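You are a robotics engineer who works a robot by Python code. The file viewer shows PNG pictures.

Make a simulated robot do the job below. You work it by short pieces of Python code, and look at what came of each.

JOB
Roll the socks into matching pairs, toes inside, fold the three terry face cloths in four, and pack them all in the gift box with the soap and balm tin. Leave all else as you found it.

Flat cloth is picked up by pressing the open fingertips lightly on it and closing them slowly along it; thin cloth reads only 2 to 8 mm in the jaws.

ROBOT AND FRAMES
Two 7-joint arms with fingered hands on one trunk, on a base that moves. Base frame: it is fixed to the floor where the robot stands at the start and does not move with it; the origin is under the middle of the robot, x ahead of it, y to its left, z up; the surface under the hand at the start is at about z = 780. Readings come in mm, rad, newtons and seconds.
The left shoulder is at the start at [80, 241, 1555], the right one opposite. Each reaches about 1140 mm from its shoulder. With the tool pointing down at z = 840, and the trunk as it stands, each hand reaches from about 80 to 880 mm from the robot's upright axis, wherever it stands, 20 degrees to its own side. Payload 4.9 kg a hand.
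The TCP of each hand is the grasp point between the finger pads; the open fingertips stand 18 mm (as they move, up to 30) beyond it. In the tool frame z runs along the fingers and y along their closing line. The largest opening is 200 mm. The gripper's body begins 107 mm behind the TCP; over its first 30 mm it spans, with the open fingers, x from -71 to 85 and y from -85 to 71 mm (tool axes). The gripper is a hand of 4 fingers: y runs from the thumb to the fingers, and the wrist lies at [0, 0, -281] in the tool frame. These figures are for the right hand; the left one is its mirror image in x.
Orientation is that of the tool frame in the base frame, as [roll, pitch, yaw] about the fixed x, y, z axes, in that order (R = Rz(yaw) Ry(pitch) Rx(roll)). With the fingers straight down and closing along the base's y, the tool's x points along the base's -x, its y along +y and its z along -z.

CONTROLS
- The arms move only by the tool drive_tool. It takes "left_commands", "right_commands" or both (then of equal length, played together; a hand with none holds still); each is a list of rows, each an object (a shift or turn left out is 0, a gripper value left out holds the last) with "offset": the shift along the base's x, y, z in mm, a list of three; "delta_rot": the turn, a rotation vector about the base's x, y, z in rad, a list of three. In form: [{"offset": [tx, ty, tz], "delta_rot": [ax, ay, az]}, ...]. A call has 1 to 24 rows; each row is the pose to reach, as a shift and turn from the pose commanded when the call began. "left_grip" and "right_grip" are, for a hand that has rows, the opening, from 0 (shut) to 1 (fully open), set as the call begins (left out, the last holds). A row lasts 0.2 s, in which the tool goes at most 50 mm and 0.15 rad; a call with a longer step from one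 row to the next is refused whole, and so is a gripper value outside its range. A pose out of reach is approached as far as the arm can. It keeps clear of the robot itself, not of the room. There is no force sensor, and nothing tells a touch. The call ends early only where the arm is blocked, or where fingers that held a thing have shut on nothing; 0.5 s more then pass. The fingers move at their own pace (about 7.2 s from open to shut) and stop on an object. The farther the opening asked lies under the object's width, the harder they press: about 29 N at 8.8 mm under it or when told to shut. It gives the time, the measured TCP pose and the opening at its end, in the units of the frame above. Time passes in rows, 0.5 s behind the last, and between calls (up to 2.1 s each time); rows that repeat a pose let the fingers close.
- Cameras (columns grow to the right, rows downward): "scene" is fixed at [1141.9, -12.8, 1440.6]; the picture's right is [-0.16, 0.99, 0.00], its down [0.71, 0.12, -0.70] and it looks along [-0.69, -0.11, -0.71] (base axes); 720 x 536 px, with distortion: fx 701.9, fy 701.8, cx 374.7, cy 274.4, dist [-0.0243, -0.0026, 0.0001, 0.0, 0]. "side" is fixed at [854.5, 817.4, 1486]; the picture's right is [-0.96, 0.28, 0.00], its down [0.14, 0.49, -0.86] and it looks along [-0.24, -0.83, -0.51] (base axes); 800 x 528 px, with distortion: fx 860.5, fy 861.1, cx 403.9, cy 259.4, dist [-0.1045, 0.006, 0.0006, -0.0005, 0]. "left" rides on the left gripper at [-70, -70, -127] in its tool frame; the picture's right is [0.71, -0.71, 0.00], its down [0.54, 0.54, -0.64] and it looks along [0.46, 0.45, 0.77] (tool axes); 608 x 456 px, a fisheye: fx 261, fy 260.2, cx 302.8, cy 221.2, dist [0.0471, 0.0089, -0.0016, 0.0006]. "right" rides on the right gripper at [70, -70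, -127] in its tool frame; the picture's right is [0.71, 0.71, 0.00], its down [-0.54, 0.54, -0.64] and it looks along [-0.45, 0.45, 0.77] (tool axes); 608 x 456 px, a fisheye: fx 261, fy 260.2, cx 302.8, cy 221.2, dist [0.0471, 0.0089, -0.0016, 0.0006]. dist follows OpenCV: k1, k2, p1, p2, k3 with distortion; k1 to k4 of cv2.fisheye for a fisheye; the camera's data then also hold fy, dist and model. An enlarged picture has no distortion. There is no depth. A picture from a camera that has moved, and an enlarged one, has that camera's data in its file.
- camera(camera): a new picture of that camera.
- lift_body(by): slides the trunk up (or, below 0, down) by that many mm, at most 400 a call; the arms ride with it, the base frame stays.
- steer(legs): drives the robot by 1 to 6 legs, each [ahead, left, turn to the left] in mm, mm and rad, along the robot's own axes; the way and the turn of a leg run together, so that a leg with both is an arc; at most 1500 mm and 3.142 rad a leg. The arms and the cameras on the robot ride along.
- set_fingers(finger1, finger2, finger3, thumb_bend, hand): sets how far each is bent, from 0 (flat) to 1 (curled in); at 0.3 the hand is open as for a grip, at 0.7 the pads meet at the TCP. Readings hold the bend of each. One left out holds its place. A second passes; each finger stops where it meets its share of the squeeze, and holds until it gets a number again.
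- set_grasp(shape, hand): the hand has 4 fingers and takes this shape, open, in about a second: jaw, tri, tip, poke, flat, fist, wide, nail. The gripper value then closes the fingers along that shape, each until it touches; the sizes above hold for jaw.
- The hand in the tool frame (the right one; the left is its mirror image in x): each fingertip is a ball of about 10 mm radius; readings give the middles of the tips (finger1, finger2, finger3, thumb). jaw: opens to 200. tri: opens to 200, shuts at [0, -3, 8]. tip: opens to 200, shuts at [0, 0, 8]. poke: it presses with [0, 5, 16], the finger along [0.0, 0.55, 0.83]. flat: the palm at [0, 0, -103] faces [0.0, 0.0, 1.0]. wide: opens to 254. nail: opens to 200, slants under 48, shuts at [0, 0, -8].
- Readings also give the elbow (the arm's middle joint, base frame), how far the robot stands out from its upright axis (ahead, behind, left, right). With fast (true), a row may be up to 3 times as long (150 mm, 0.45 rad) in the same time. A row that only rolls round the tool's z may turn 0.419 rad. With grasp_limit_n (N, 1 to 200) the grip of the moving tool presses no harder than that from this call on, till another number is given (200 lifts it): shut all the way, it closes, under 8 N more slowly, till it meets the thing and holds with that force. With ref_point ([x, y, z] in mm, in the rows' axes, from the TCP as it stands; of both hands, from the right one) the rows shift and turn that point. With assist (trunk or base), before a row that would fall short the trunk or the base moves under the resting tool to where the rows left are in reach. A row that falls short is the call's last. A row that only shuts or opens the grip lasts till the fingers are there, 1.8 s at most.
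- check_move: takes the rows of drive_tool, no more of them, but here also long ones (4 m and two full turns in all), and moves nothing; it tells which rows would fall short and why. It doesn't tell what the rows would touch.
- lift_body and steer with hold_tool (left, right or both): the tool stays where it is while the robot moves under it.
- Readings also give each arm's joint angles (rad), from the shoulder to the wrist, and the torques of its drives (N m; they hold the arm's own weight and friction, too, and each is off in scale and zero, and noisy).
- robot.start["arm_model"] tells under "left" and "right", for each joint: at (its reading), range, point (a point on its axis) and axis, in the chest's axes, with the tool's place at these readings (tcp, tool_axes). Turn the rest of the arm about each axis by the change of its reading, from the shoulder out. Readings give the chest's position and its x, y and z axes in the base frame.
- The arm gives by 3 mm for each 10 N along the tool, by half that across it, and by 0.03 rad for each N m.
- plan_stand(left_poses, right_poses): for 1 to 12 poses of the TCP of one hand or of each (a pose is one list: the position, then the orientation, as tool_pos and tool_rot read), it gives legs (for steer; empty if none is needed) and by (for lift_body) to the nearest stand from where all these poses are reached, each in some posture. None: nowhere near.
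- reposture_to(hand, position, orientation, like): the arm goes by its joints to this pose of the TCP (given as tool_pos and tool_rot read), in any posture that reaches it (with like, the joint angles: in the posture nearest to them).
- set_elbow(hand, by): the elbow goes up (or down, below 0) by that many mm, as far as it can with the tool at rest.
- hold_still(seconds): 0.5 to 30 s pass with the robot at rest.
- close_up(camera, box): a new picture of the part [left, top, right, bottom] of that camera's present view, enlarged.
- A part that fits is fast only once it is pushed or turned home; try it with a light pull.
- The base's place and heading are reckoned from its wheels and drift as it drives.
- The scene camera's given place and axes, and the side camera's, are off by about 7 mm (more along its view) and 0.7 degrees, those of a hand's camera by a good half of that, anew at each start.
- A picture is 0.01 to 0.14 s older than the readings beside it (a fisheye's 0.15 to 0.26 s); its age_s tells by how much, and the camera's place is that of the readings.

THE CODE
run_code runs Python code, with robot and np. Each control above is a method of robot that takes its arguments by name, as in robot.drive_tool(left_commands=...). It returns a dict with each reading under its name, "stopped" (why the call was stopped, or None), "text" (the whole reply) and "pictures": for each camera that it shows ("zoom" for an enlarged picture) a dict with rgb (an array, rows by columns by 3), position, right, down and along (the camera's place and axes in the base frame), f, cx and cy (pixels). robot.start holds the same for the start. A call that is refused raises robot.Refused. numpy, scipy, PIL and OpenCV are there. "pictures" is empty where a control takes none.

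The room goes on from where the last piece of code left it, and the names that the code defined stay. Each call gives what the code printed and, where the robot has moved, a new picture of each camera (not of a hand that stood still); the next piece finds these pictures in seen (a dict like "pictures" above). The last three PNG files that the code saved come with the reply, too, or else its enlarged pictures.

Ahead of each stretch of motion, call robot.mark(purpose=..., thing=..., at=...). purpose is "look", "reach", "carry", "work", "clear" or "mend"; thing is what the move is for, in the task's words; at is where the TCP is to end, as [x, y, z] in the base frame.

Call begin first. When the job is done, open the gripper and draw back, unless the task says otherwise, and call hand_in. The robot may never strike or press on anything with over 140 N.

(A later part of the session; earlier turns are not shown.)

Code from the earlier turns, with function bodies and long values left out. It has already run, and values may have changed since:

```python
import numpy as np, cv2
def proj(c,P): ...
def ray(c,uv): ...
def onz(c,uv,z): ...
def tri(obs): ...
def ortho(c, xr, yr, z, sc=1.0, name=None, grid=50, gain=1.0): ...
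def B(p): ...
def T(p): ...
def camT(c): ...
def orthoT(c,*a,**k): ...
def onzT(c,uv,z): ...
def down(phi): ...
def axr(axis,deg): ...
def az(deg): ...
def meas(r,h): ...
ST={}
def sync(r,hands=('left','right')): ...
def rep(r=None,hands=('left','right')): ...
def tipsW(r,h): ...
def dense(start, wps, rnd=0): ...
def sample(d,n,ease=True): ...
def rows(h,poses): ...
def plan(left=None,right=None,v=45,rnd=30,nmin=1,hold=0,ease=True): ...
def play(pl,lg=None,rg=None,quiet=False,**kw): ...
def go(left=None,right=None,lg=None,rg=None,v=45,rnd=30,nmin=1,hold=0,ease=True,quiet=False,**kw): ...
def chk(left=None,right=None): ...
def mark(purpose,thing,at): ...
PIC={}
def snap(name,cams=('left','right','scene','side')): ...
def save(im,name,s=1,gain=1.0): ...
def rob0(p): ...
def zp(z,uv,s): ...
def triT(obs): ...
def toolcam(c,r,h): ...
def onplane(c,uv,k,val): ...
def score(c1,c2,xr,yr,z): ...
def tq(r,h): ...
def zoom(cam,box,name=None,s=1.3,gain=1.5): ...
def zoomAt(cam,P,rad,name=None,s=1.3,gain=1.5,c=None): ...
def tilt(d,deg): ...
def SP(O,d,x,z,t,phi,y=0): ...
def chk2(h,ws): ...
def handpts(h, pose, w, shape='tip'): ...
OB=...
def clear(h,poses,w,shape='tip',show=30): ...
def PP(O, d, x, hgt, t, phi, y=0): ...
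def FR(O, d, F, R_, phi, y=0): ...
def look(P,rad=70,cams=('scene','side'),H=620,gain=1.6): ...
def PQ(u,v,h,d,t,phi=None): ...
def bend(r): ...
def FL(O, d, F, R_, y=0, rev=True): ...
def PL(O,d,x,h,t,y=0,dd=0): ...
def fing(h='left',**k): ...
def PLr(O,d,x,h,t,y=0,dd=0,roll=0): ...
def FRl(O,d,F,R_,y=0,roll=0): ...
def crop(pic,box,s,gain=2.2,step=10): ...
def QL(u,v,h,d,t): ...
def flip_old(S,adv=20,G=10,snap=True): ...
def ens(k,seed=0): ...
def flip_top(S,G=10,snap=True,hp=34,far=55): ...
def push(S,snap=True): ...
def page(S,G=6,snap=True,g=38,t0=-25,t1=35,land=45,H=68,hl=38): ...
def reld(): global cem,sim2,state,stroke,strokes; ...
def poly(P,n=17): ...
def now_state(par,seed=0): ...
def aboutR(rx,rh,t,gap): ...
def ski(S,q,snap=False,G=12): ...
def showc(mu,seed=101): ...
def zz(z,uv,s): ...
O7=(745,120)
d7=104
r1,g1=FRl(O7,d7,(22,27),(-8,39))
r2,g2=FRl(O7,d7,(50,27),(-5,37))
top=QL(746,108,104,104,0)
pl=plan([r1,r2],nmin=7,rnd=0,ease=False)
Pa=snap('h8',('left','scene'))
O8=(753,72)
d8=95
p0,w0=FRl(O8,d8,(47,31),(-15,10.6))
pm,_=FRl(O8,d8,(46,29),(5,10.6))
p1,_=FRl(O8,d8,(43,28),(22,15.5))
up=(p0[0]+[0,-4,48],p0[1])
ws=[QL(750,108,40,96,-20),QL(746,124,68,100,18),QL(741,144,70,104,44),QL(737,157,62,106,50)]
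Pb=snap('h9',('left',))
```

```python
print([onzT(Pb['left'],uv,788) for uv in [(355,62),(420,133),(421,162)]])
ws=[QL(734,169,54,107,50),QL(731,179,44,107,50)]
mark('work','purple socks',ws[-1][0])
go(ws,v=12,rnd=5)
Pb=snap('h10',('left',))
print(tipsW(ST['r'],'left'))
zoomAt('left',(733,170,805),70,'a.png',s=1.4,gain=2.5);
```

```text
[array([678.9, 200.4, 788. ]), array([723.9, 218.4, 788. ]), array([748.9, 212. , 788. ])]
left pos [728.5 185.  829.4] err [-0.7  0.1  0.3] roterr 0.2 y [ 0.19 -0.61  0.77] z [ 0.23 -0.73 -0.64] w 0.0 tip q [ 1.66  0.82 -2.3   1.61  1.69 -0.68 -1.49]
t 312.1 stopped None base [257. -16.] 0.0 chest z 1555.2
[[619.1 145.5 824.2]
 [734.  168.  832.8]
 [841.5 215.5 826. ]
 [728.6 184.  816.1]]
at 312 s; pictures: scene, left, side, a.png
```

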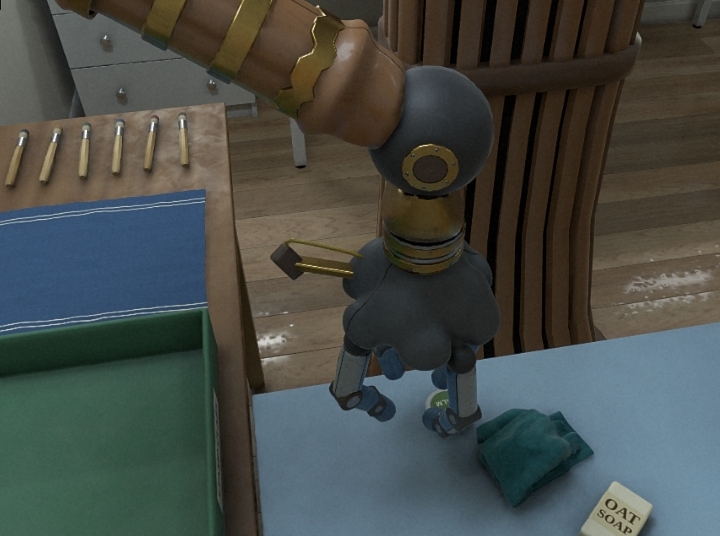

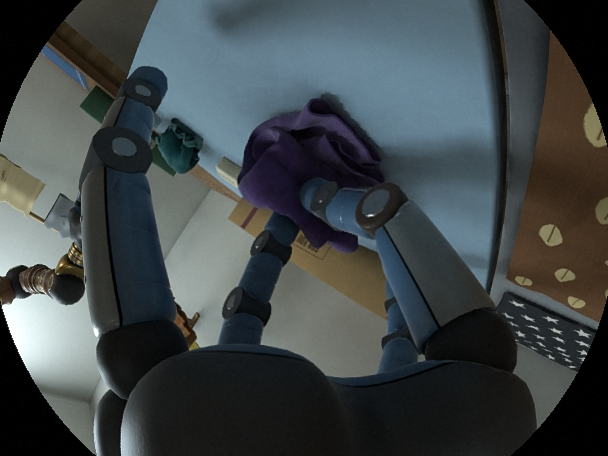

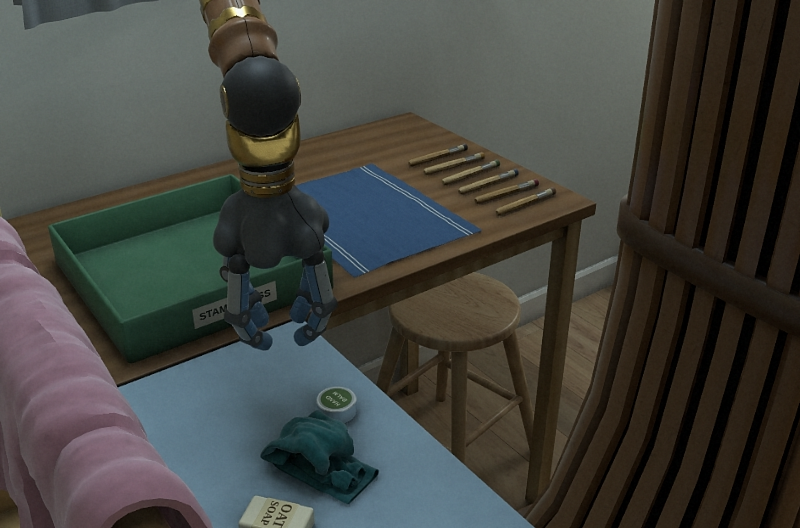

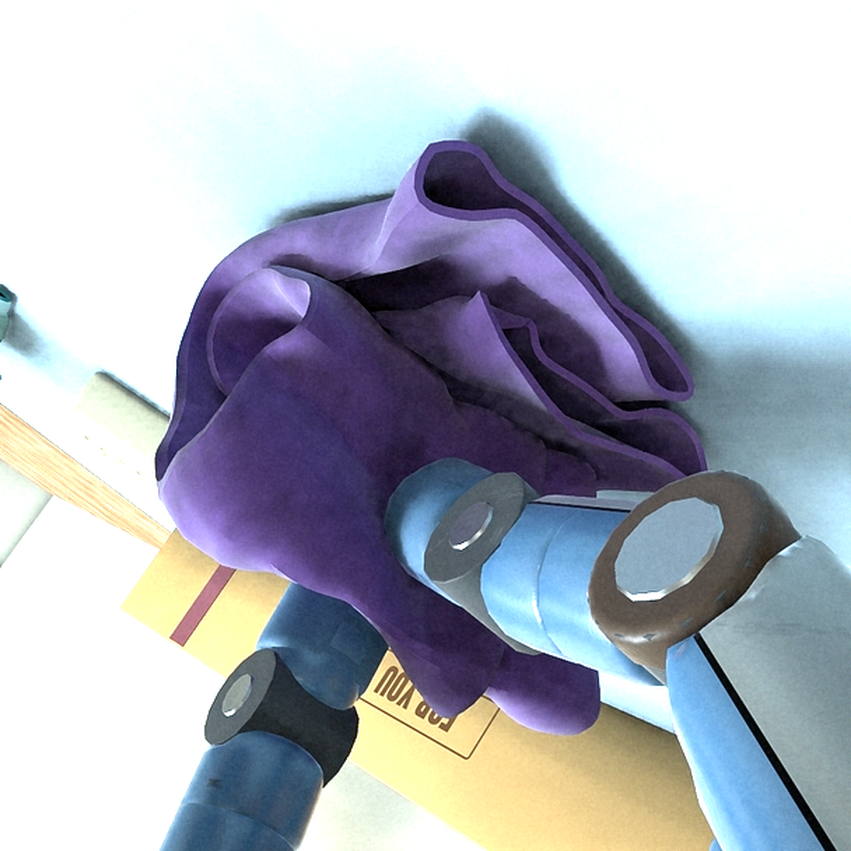

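```python
O9=(731,179); d9=107
r1,g1=FRl(O9,d9,(27,32),(-4,48)); r2,g2=FRl(O9,d9,(62,28),(3,43)); print(g1,g2)
top=QL(730,178,112,107,0)
mark('clear','purple socks',top[0])
pl=plan([r1,r2],nmin=8,rnd=0,ease=False); pl['left']=[ST['left']]+pl['left']
play(pl,lg=g2/200,quiet=True)
go([(r2[0]+[0,1,45],r2[1]),top],lg=50/200,v=32,rnd=15)
Pa=snap('h11',('left','scene'))
orthoT(Pa['left'],(650,830),(80,280),805,4.5,'b.png',grid=20,gain=1.8)
zoomAt('left',(730,175,800),75,'a.png',s=1.3,gain=1.9);
```

```text
14.885527085024819 40.876925020897694
left pos [729.1 178.2 900.7] err [-0.9  0.2  0.7] roterr 0.3 y [ 0.29 -0.96  0.  ] z [ 0. -0. -1.] w 52.4 tip q [ 1.13  0.95 -2.13  1.98  0.77 -1.41 -0.17]
t 316.5 stopped None base [256. -16.] 0.0 chest z 1555.4
at 317 s; pictures: scene, left, side, b.png, a.png
```

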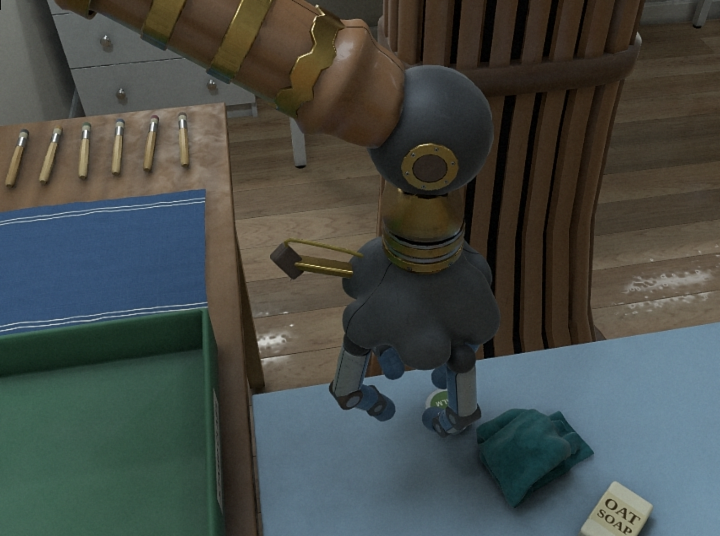

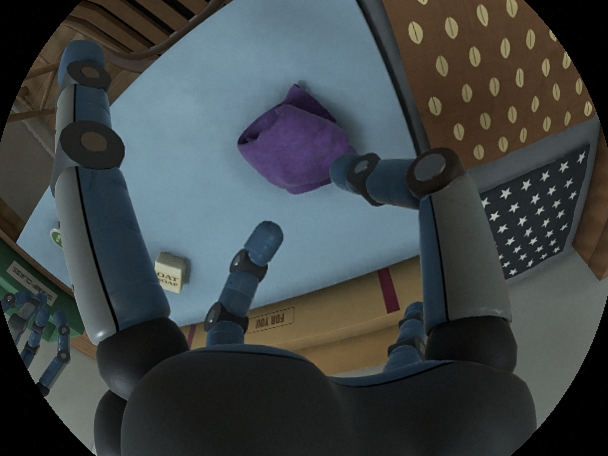

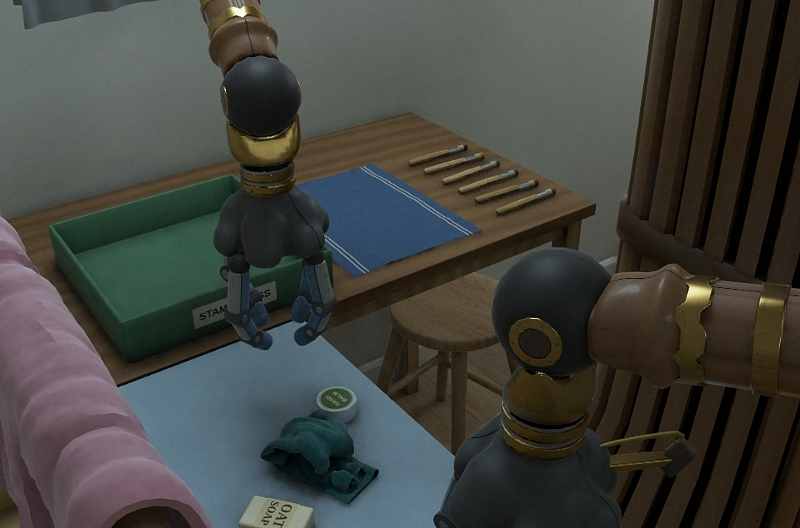

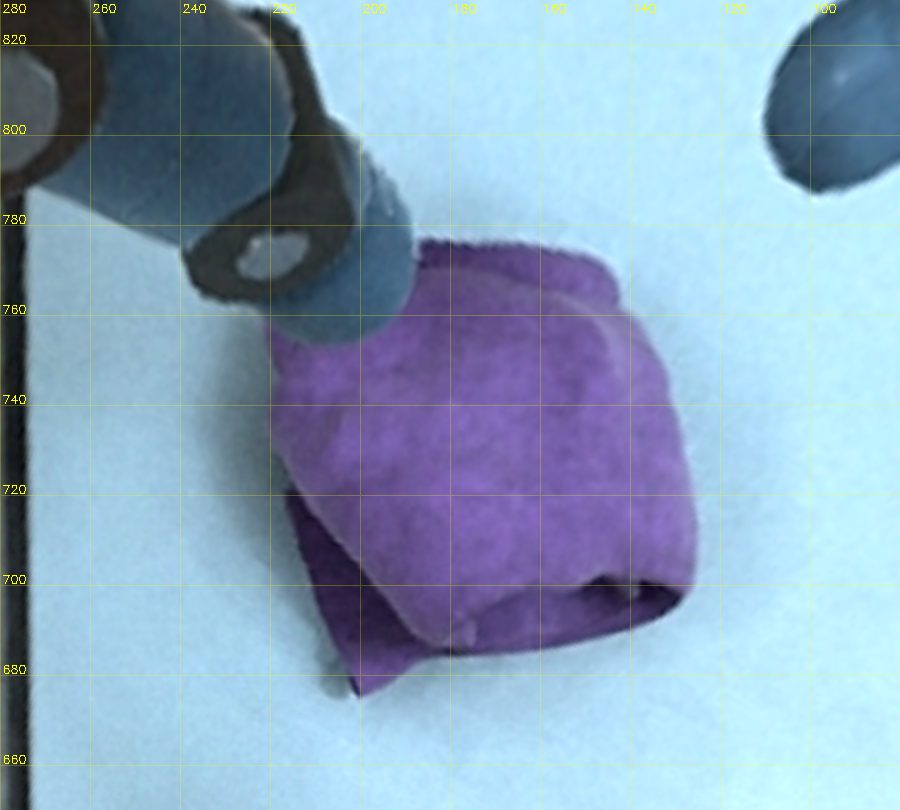

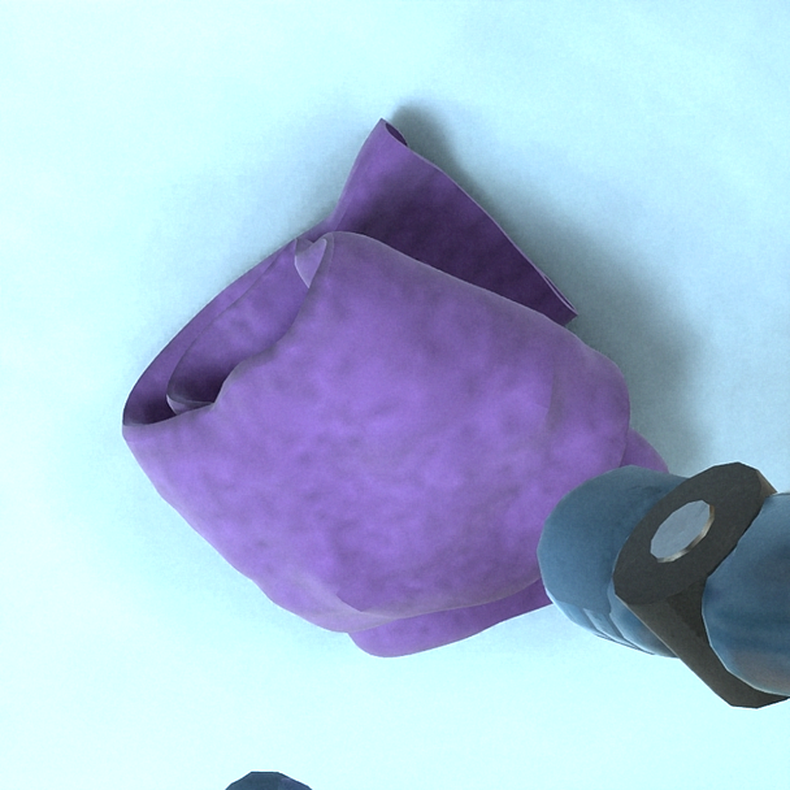

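```python
def gam(z,name,s=1.5,g=0.55,k=1.5):
    im=(np.clip(z['rgb']/255*k,0,1)**g*255); save(im,name,s)
gam(zoomAt('side',(738,-165,795),55),'a.png',1.5)
gam(zoomAt('right',(730,-155,800),65),'b.png',1.4)
gam(zoomAt('scene',(735,-165,792),62),'c.png',1.4)
```

```text
at 317 s; pictures: a.png, b.png, c.png
```

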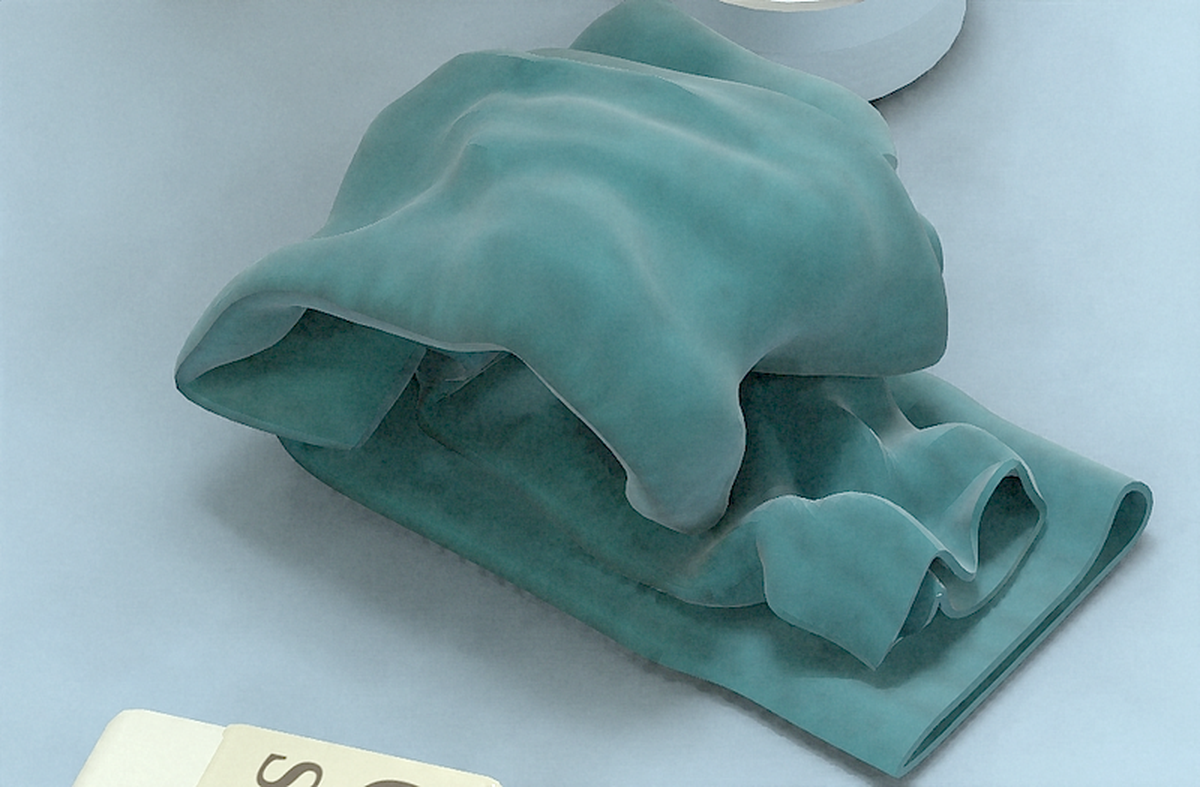

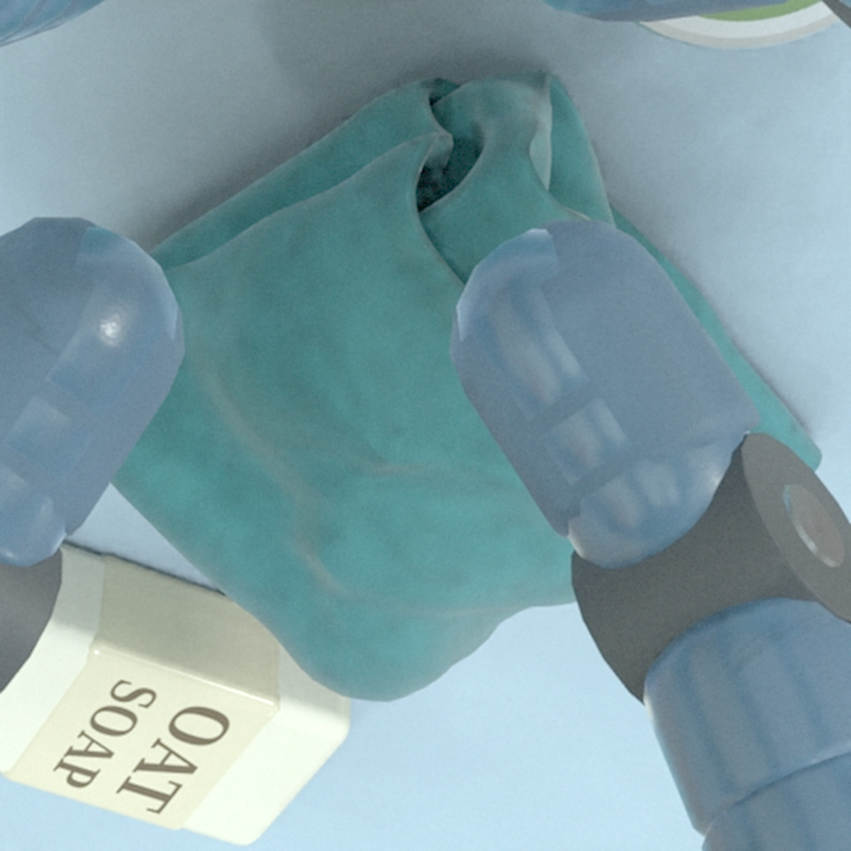

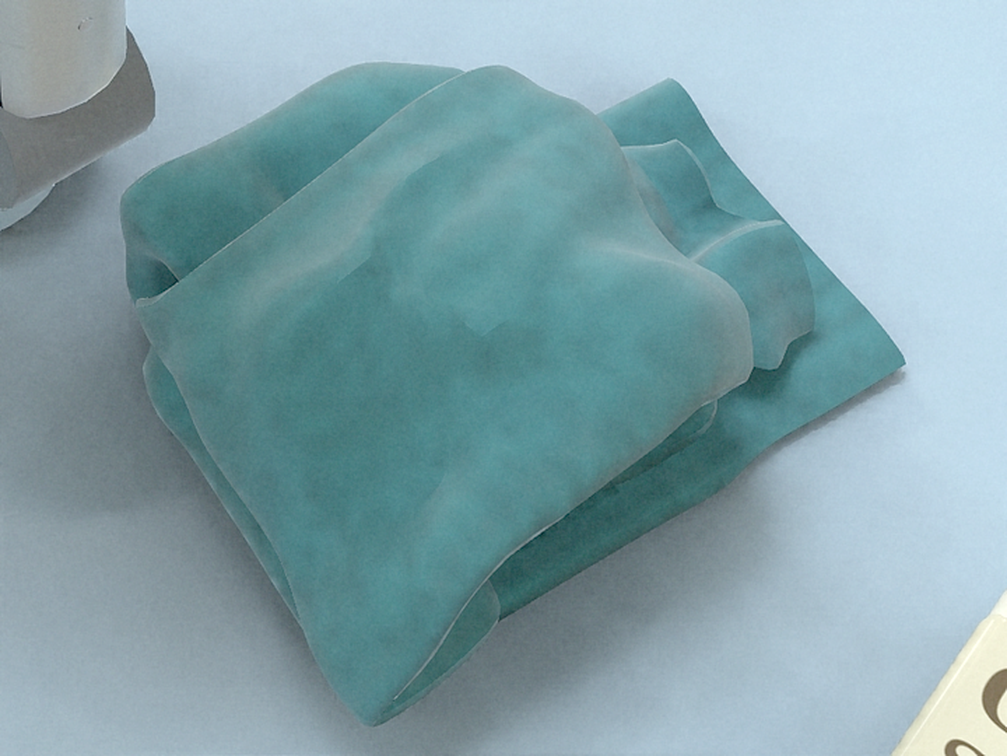

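```python
Q=PIC['h3']['left']
orthoT(Q,(620,880),(-270,-20),783,3.4,'a.png',grid=20,gain=1.7)
Q2=snap('t0',('right','scene','side'))
orthoT(Q2['right'],(620,880),(-270,-20),783,3.4,'b.png',grid=20,gain=1.7)
orthoT(Q2['side'],(620,880),(-270,-20),774,3.4,'c.png',grid=20,gain=1.7);
```

```text
at 317 s; pictures: a.png, b.png, c.png
```

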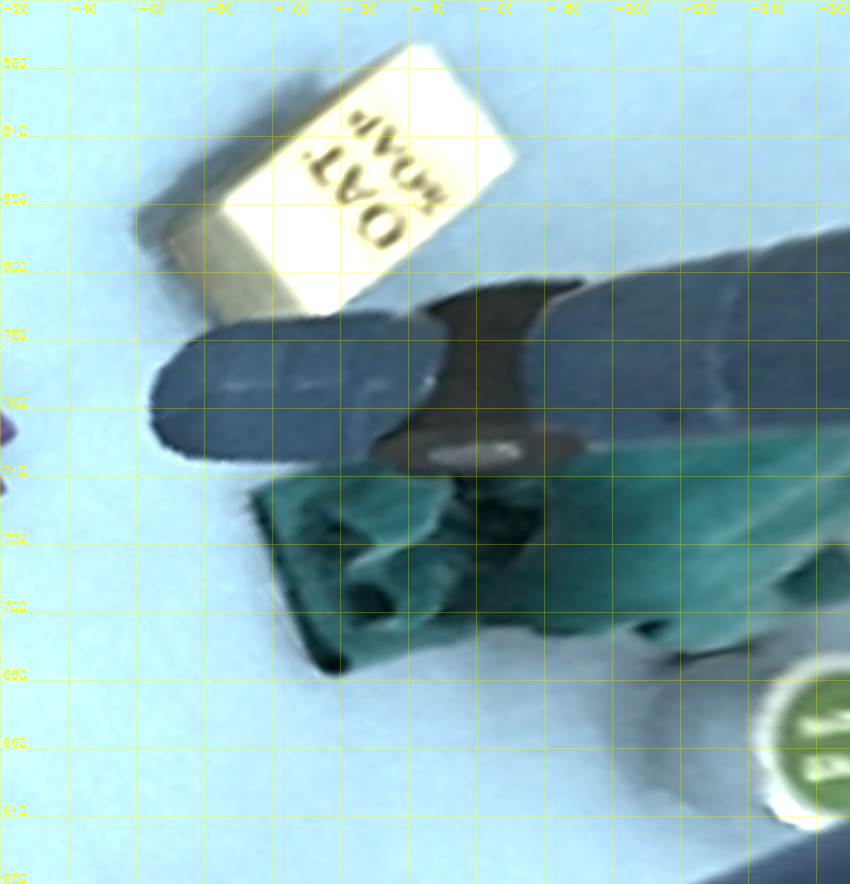

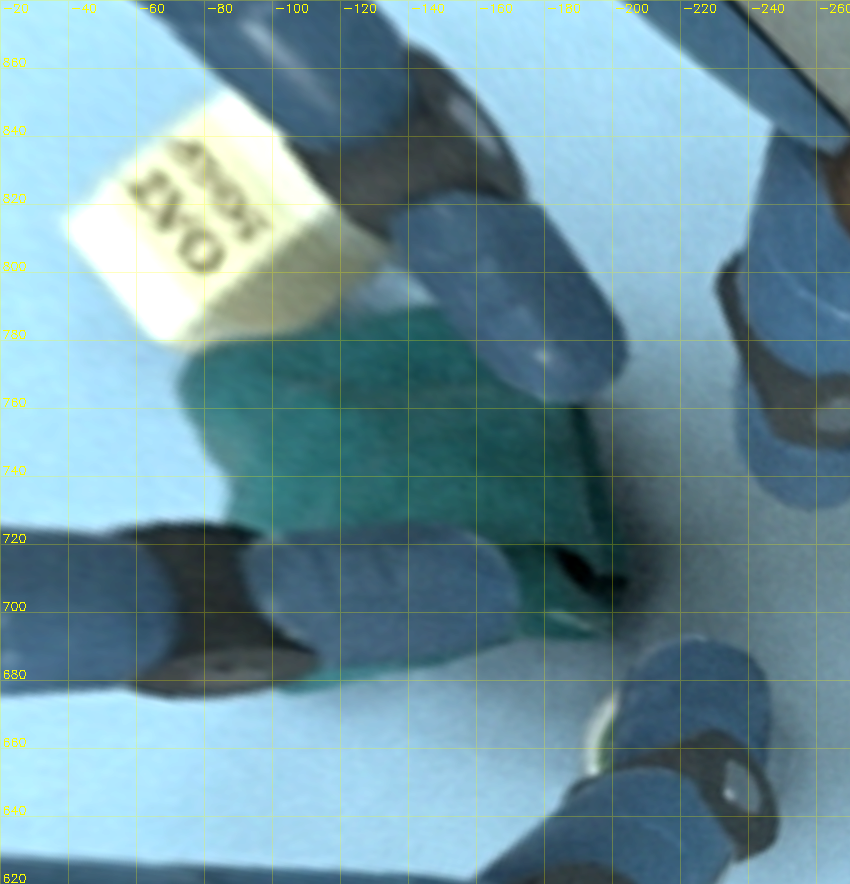

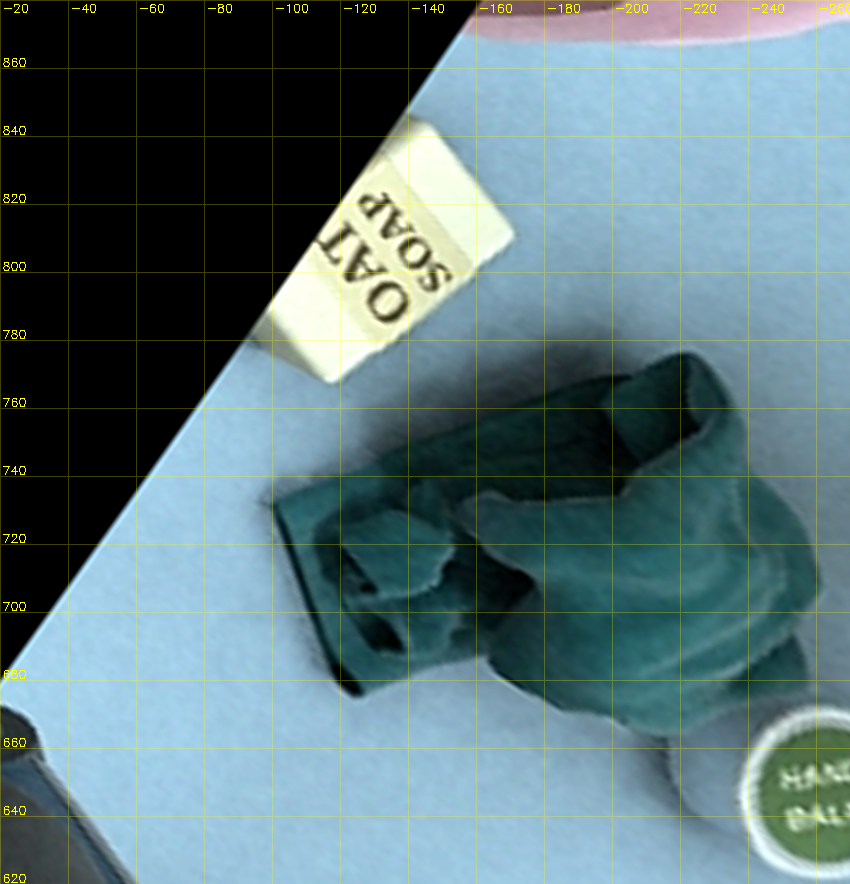

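```python
OB.pop('teal',None)
OB['purple']=([676,125,780],[778,222,828])
SOAP=np.array([(768,-100),(808,-58),(852,-112),(818,-142)],float)
def soapclear(h,poses,w,shape):
    m=1e9
    for i,ps in enumerate(poses):
        C,Rr,K=handpts(h,ps,w[i] if np.ndim(w) else w,shape)
        d=np.array([max(0,-cv2.pointPolygonTest(SOAP.astype(np.float32),(float(c[0]),float(c[1])),True)) for c in C])
        m=min(m,(np.hypot(d,np.maximum(C[:,2]-810,0))-Rr).min())
    return round(float(m),1)
OB.pop('soap',None)
Oc=np.array([707.5,-105.5])
g0=PP(Oc,113,-6,12.5,4,68,y=3); g1=PP(Oc,113,-17,13,4,68,y=2)
upR=(g0[0]+[-4,10,60],g0[1])
print(soapclear('right',[upR,g0,g1],[40,40,0],'jaw')); clear('right',[upR,g0,g1],[40,40,0],'jaw')
chk2('right',[(np.array([700,-150,895.]),down(80)),upR,g0,(np.array([712,-40,1120.]),down(68))])
LP=(np.array([830,370,1300.]),tilt(180,38)*down(-45))
chk2('left',[(np.array([740,260,1020.]),down(-62)),LP])
print(robot.start['arm_model']['left'] if False else [ (j['range']) for j in robot.start['arm_model']['left']['joints']] if 'joints' in robot.start['arm_model']['left'] else robot.start['arm_model']['left'])
```

```text
20.6
clear {'table': (0.5, 1, 0)}
right ['every row is in reach']
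left ['every row is in reach']
{'at': [1.065, 0.71384, -1.72962, 1.89019, 0.70948, -1.70728, 2.40489], 'range': [[-1.8675, 1.8675], [-1.15192, 2.16421], [-2.56563, 2.56563], [0.03491, 2.56563], [-2.86234, 2.86234], [-2.00713, 2.00713], [-3.00197, 3.00197]], 'point': [[73.3, 241.8, 110.6], [73.8, 241.8, 0.3], [116.7, 318.6, -101.0], [250.4, 473.6, -341.4], [361.3, 391.7, -353.6], [548.0, 185.9, -313.7], [548.5, 185.8, -383.7]], 'axis': [[-0.004, 0.0005, 1.0], [0.8748, -0.4845, 0.0038], [-0.3202, -0.5724, 0.7549], [-0.4973, -0.5767, -0.6482], [-0.665, 0.7332, -0.1421], [-0.7402, -0.6723, -0.0045], [-0.0074, 0.0015, 1.0]], 'slides': [False, False, False, False, False, False, False], 'tcp': [550.0, 185.5, -594.4], 'tool_axes': [[-1.0, -0.0006, -0.0074], [-0.0006, 1.0, -0.0015], [0.0074, -0.0015, -1.0]]}
at 317 s; pictures: scene, side
```

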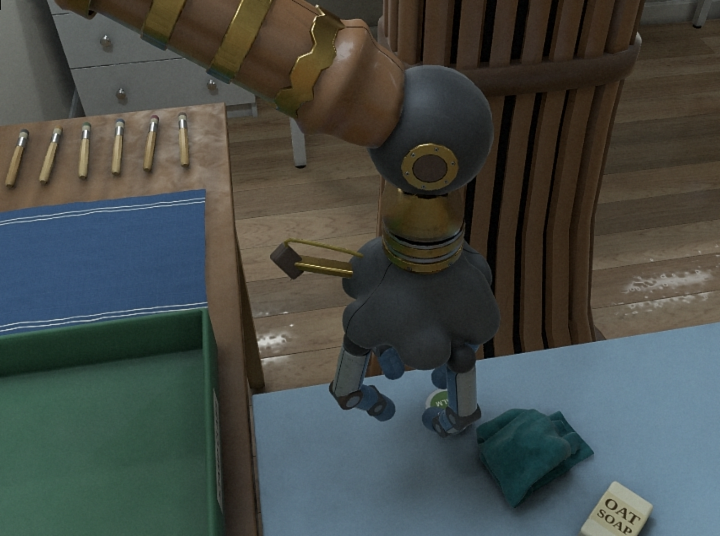

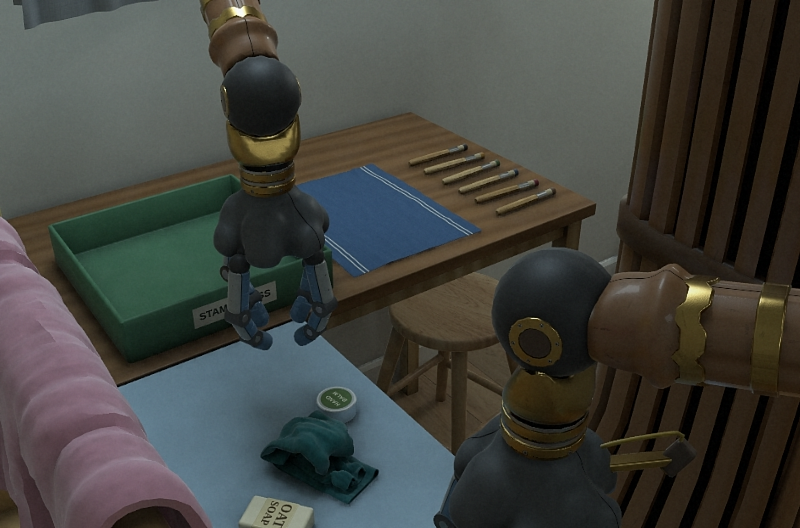

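```python
mark('mend','teal socks',g0[0])
r=robot.set_grasp(shape='jaw',hand='left'); ST['r']=r
go([(np.array([740,260,1020.]),down(-62)),LP],[(np.array([700,-150,895.]),down(80)),upR],rg=40/200,v=45,rnd=40)
Pa=snap('t1',('left','right'))
zoomAt('right',(715,-125,795),70,'a.png',s=1.3,gain=2.2);
```

```text
left pos [ 829.3  370.4 1300.3] err [-0.7  0.4  0.3] roterr 0.3 y [ 0.56 -0.71  0.44] z [ 0.61 -0.   -0.79] w 199.4 jaw q [ 1.59  1.2  -1.51  2.5   0.9  -1.45  0.02]
right pos [ 701.4 -101.7  860.5] err [-1.5 -0.1  0. ] roterr 0.3 y [ 0.38  0.92 -0.05] z [ 0.03 -0.06 -1.  ] w 40.9 jaw q [ 0.78  0.91 -2.15  1.89  0.7  -1.4   0.24]
t 320.9 stopped None base [256. -16.] 0.0 chest z 1555.0
at 321 s; pictures: scene, right, left, side, a.png
```

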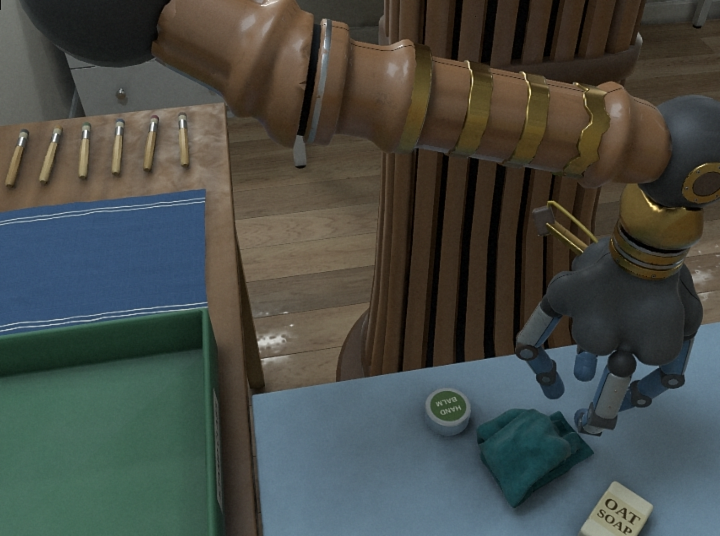

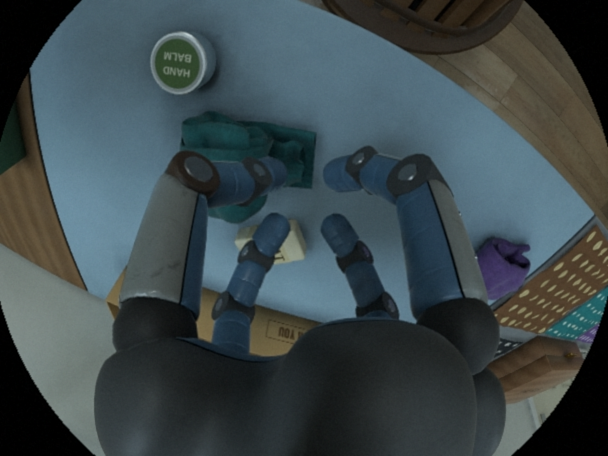

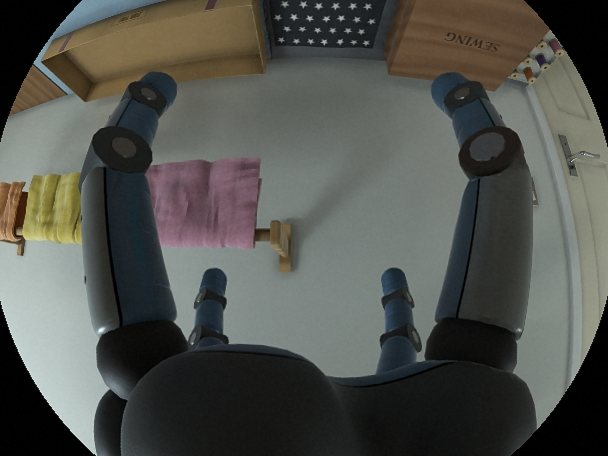

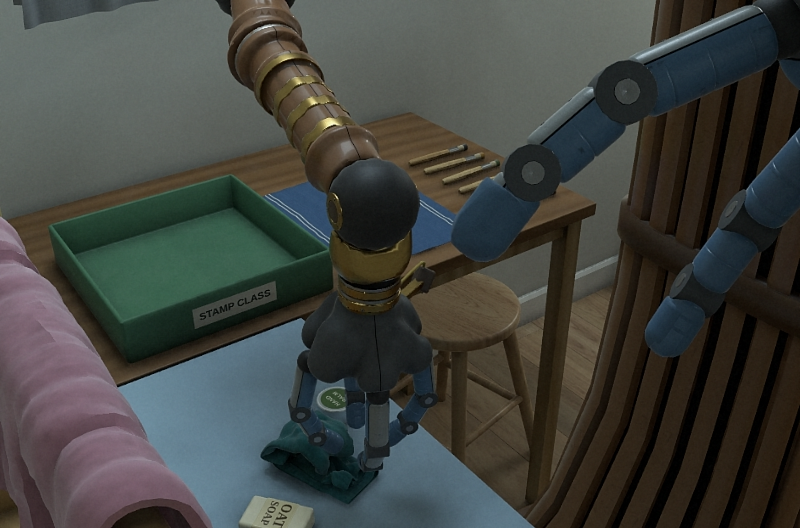

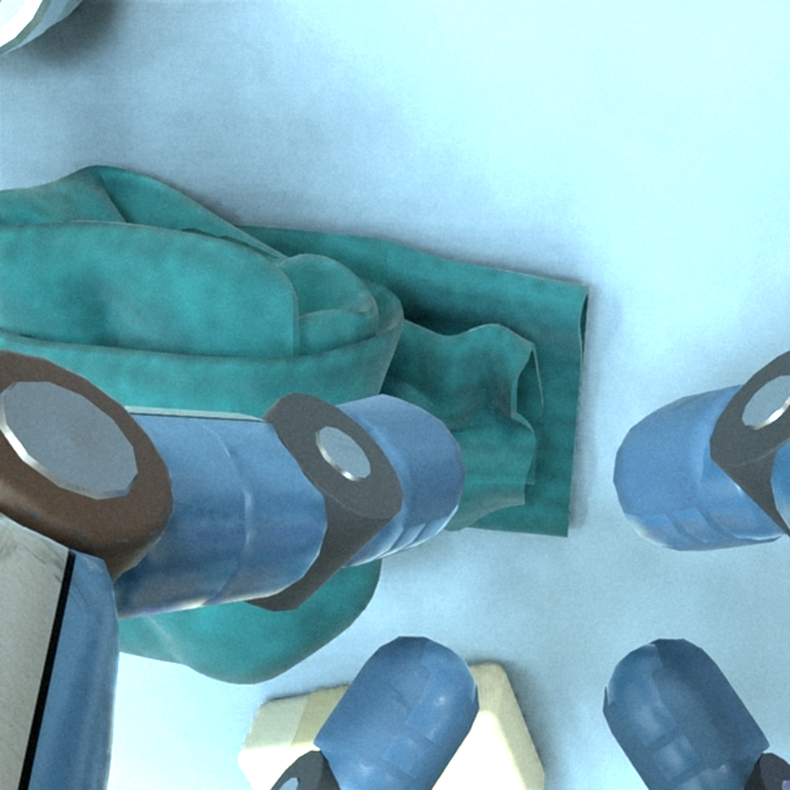

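```python
z=zoom('right',(170,100,330,230)); gam(z,'a.png',1.7,0.6,1.8)
orthoT(Pa['right'],(650,800),(-220,-60),784,5,'b.png',grid=20,gain=2.0);
```

```text
at 321 s; pictures: a.png, b.png
```

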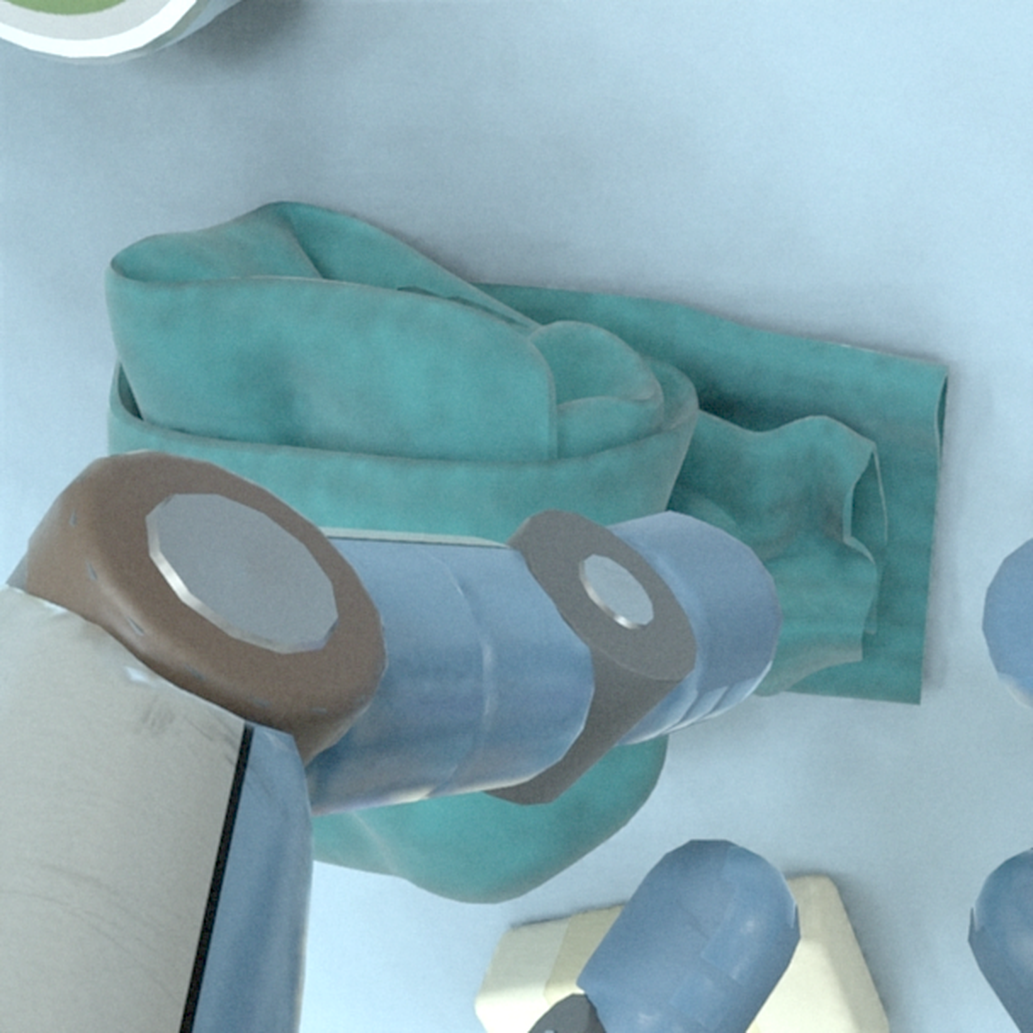

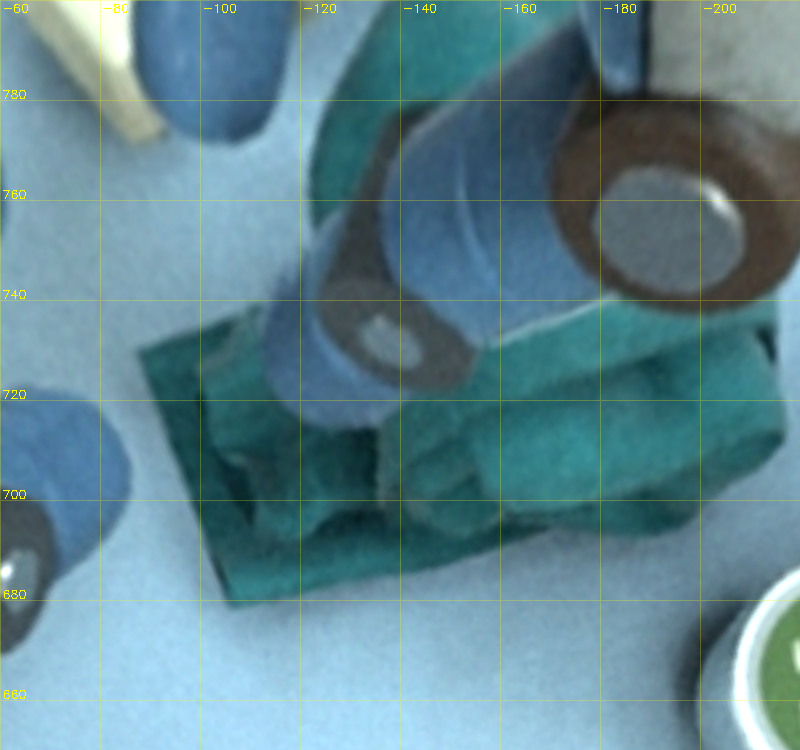

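```python
Oc=np.array([704.8,-96.5])
g0=PP(Oc,110,-7,12.3,4,65,y=0); g1=PP(Oc,110,-17,12.8,4,65,y=0)
print(soapclear('right',[g0,g1],[40,0],'jaw'))
mark('mend','teal socks',g1[0])
go(None,[(g0[0]+[-1,4,25],g0[1]),g0],v=25,rnd=8,quiet=True)
print(tipsW(ST['r'],'right'))
go(None,[g1],rg=0,nmin=7,hold=2,ease=False,grasp_limit_n=10)
print(tipsW(ST['r'],'right'))
zoomAt('right',(712,-118,795),60,'a.png',s=1.3,gain=2.4)
zoomAt('side',(712,-125,790),60,'b.png',s=1.0,gain=2.4);
```

```text
15.9
[[ 679.9  -90.1  791.9]
 [ 719.   -75.7  791.4]
 [ 731.7 -115.2  794.8]
 [ 694.  -130.5  795.1]]
right pos [ 708.6 -111.3  802.9] err [-1.8  0.7  2.1] roterr 0.2 y [ 0.42  0.91 -0.05] z [ 0.02 -0.06 -1.  ] w 0.0 jaw q [ 0.78  0.86 -2.19  1.74  0.67 -1.3   0.23]
t 324.2 stopped None base [256. -16.] 0.0 chest z 1555.1
[[ 700.8 -108.1  791. ]
 [ 713.8 -103.5  792.2]
 [ 723.4 -114.7  794.3]
 [ 703.3 -122.7  793.5]]
at 324 s; pictures: scene, right, side, a.png, b.png
```

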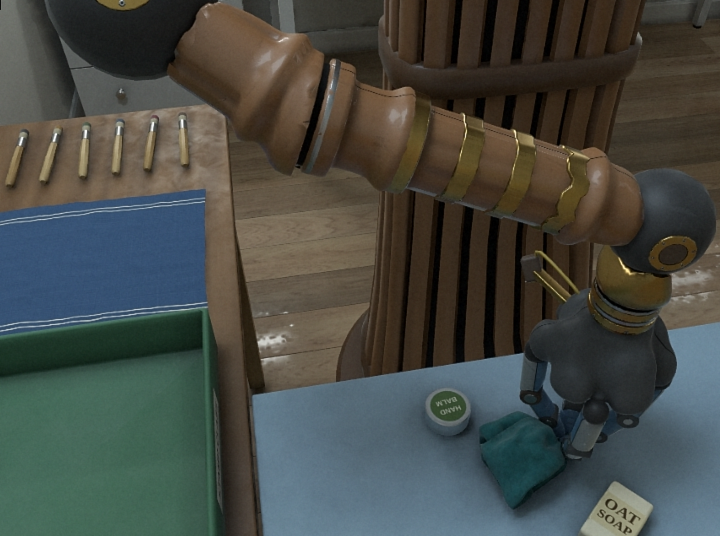

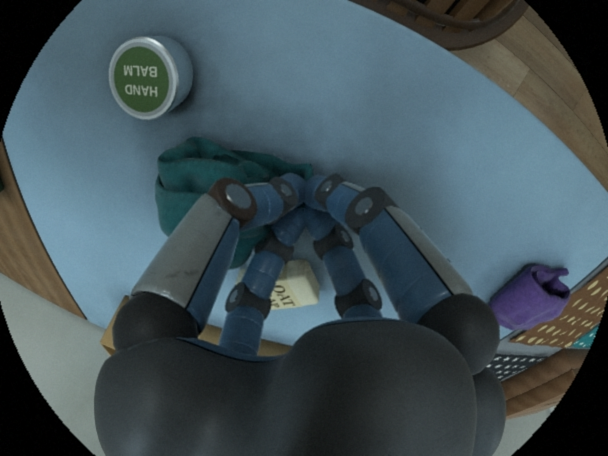

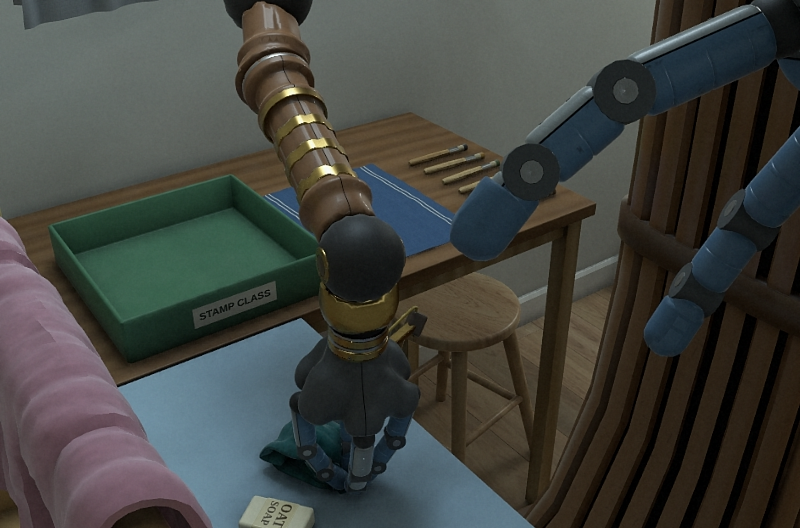

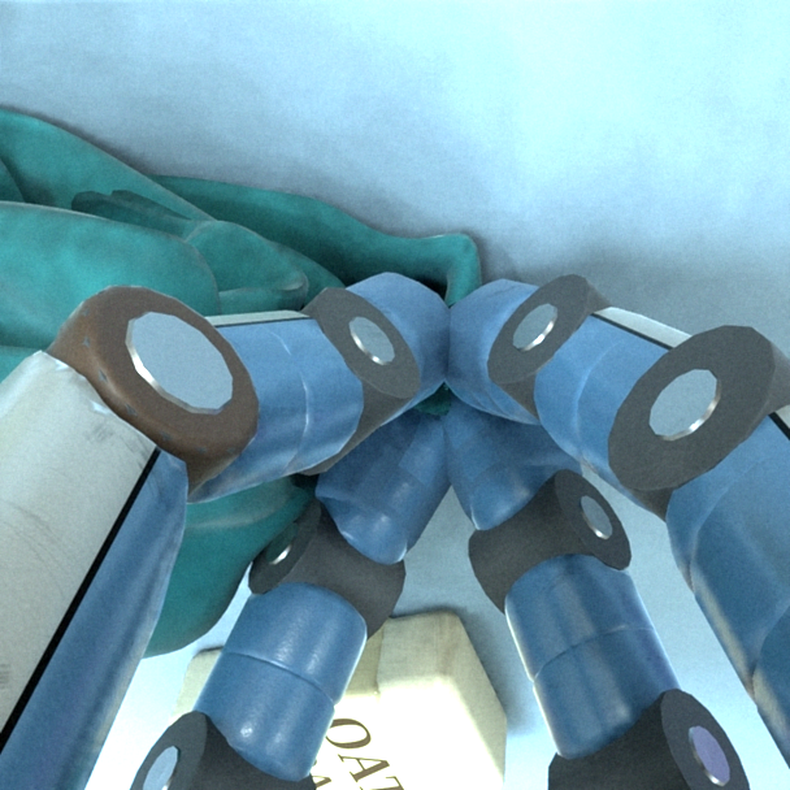

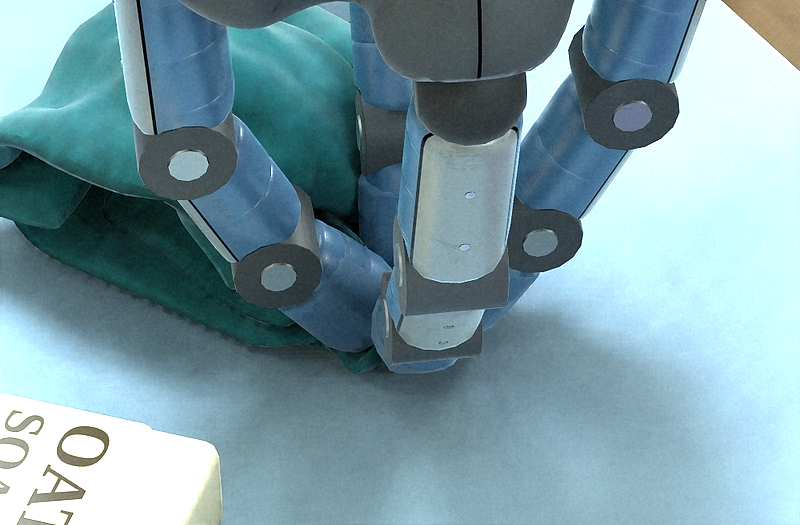

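```python
ws=[(np.array([709,-112,830.]),down(65)),(np.array([707,-105,885.]),down(63))]
mark('mend','teal socks',ws[-1][0])
go(None,ws,v=22,rnd=10)
look((712,-130,835),85,H=700,gain=2.2)
```

```text
right pos [ 706.6 -104.6  885.5] err [-0.4  0.4  0.5] roterr 0.1 y [0.45 0.89 0.  ] z [ 0.  0. -1.] w 0.0 jaw q [ 0.85  0.92 -2.12  1.94  0.76 -1.39  0.26]
t 325.9 stopped None base [257. -16.] 0.0 chest z 1555.2
at 326 s; pictures: scene, right, side, look.png
```

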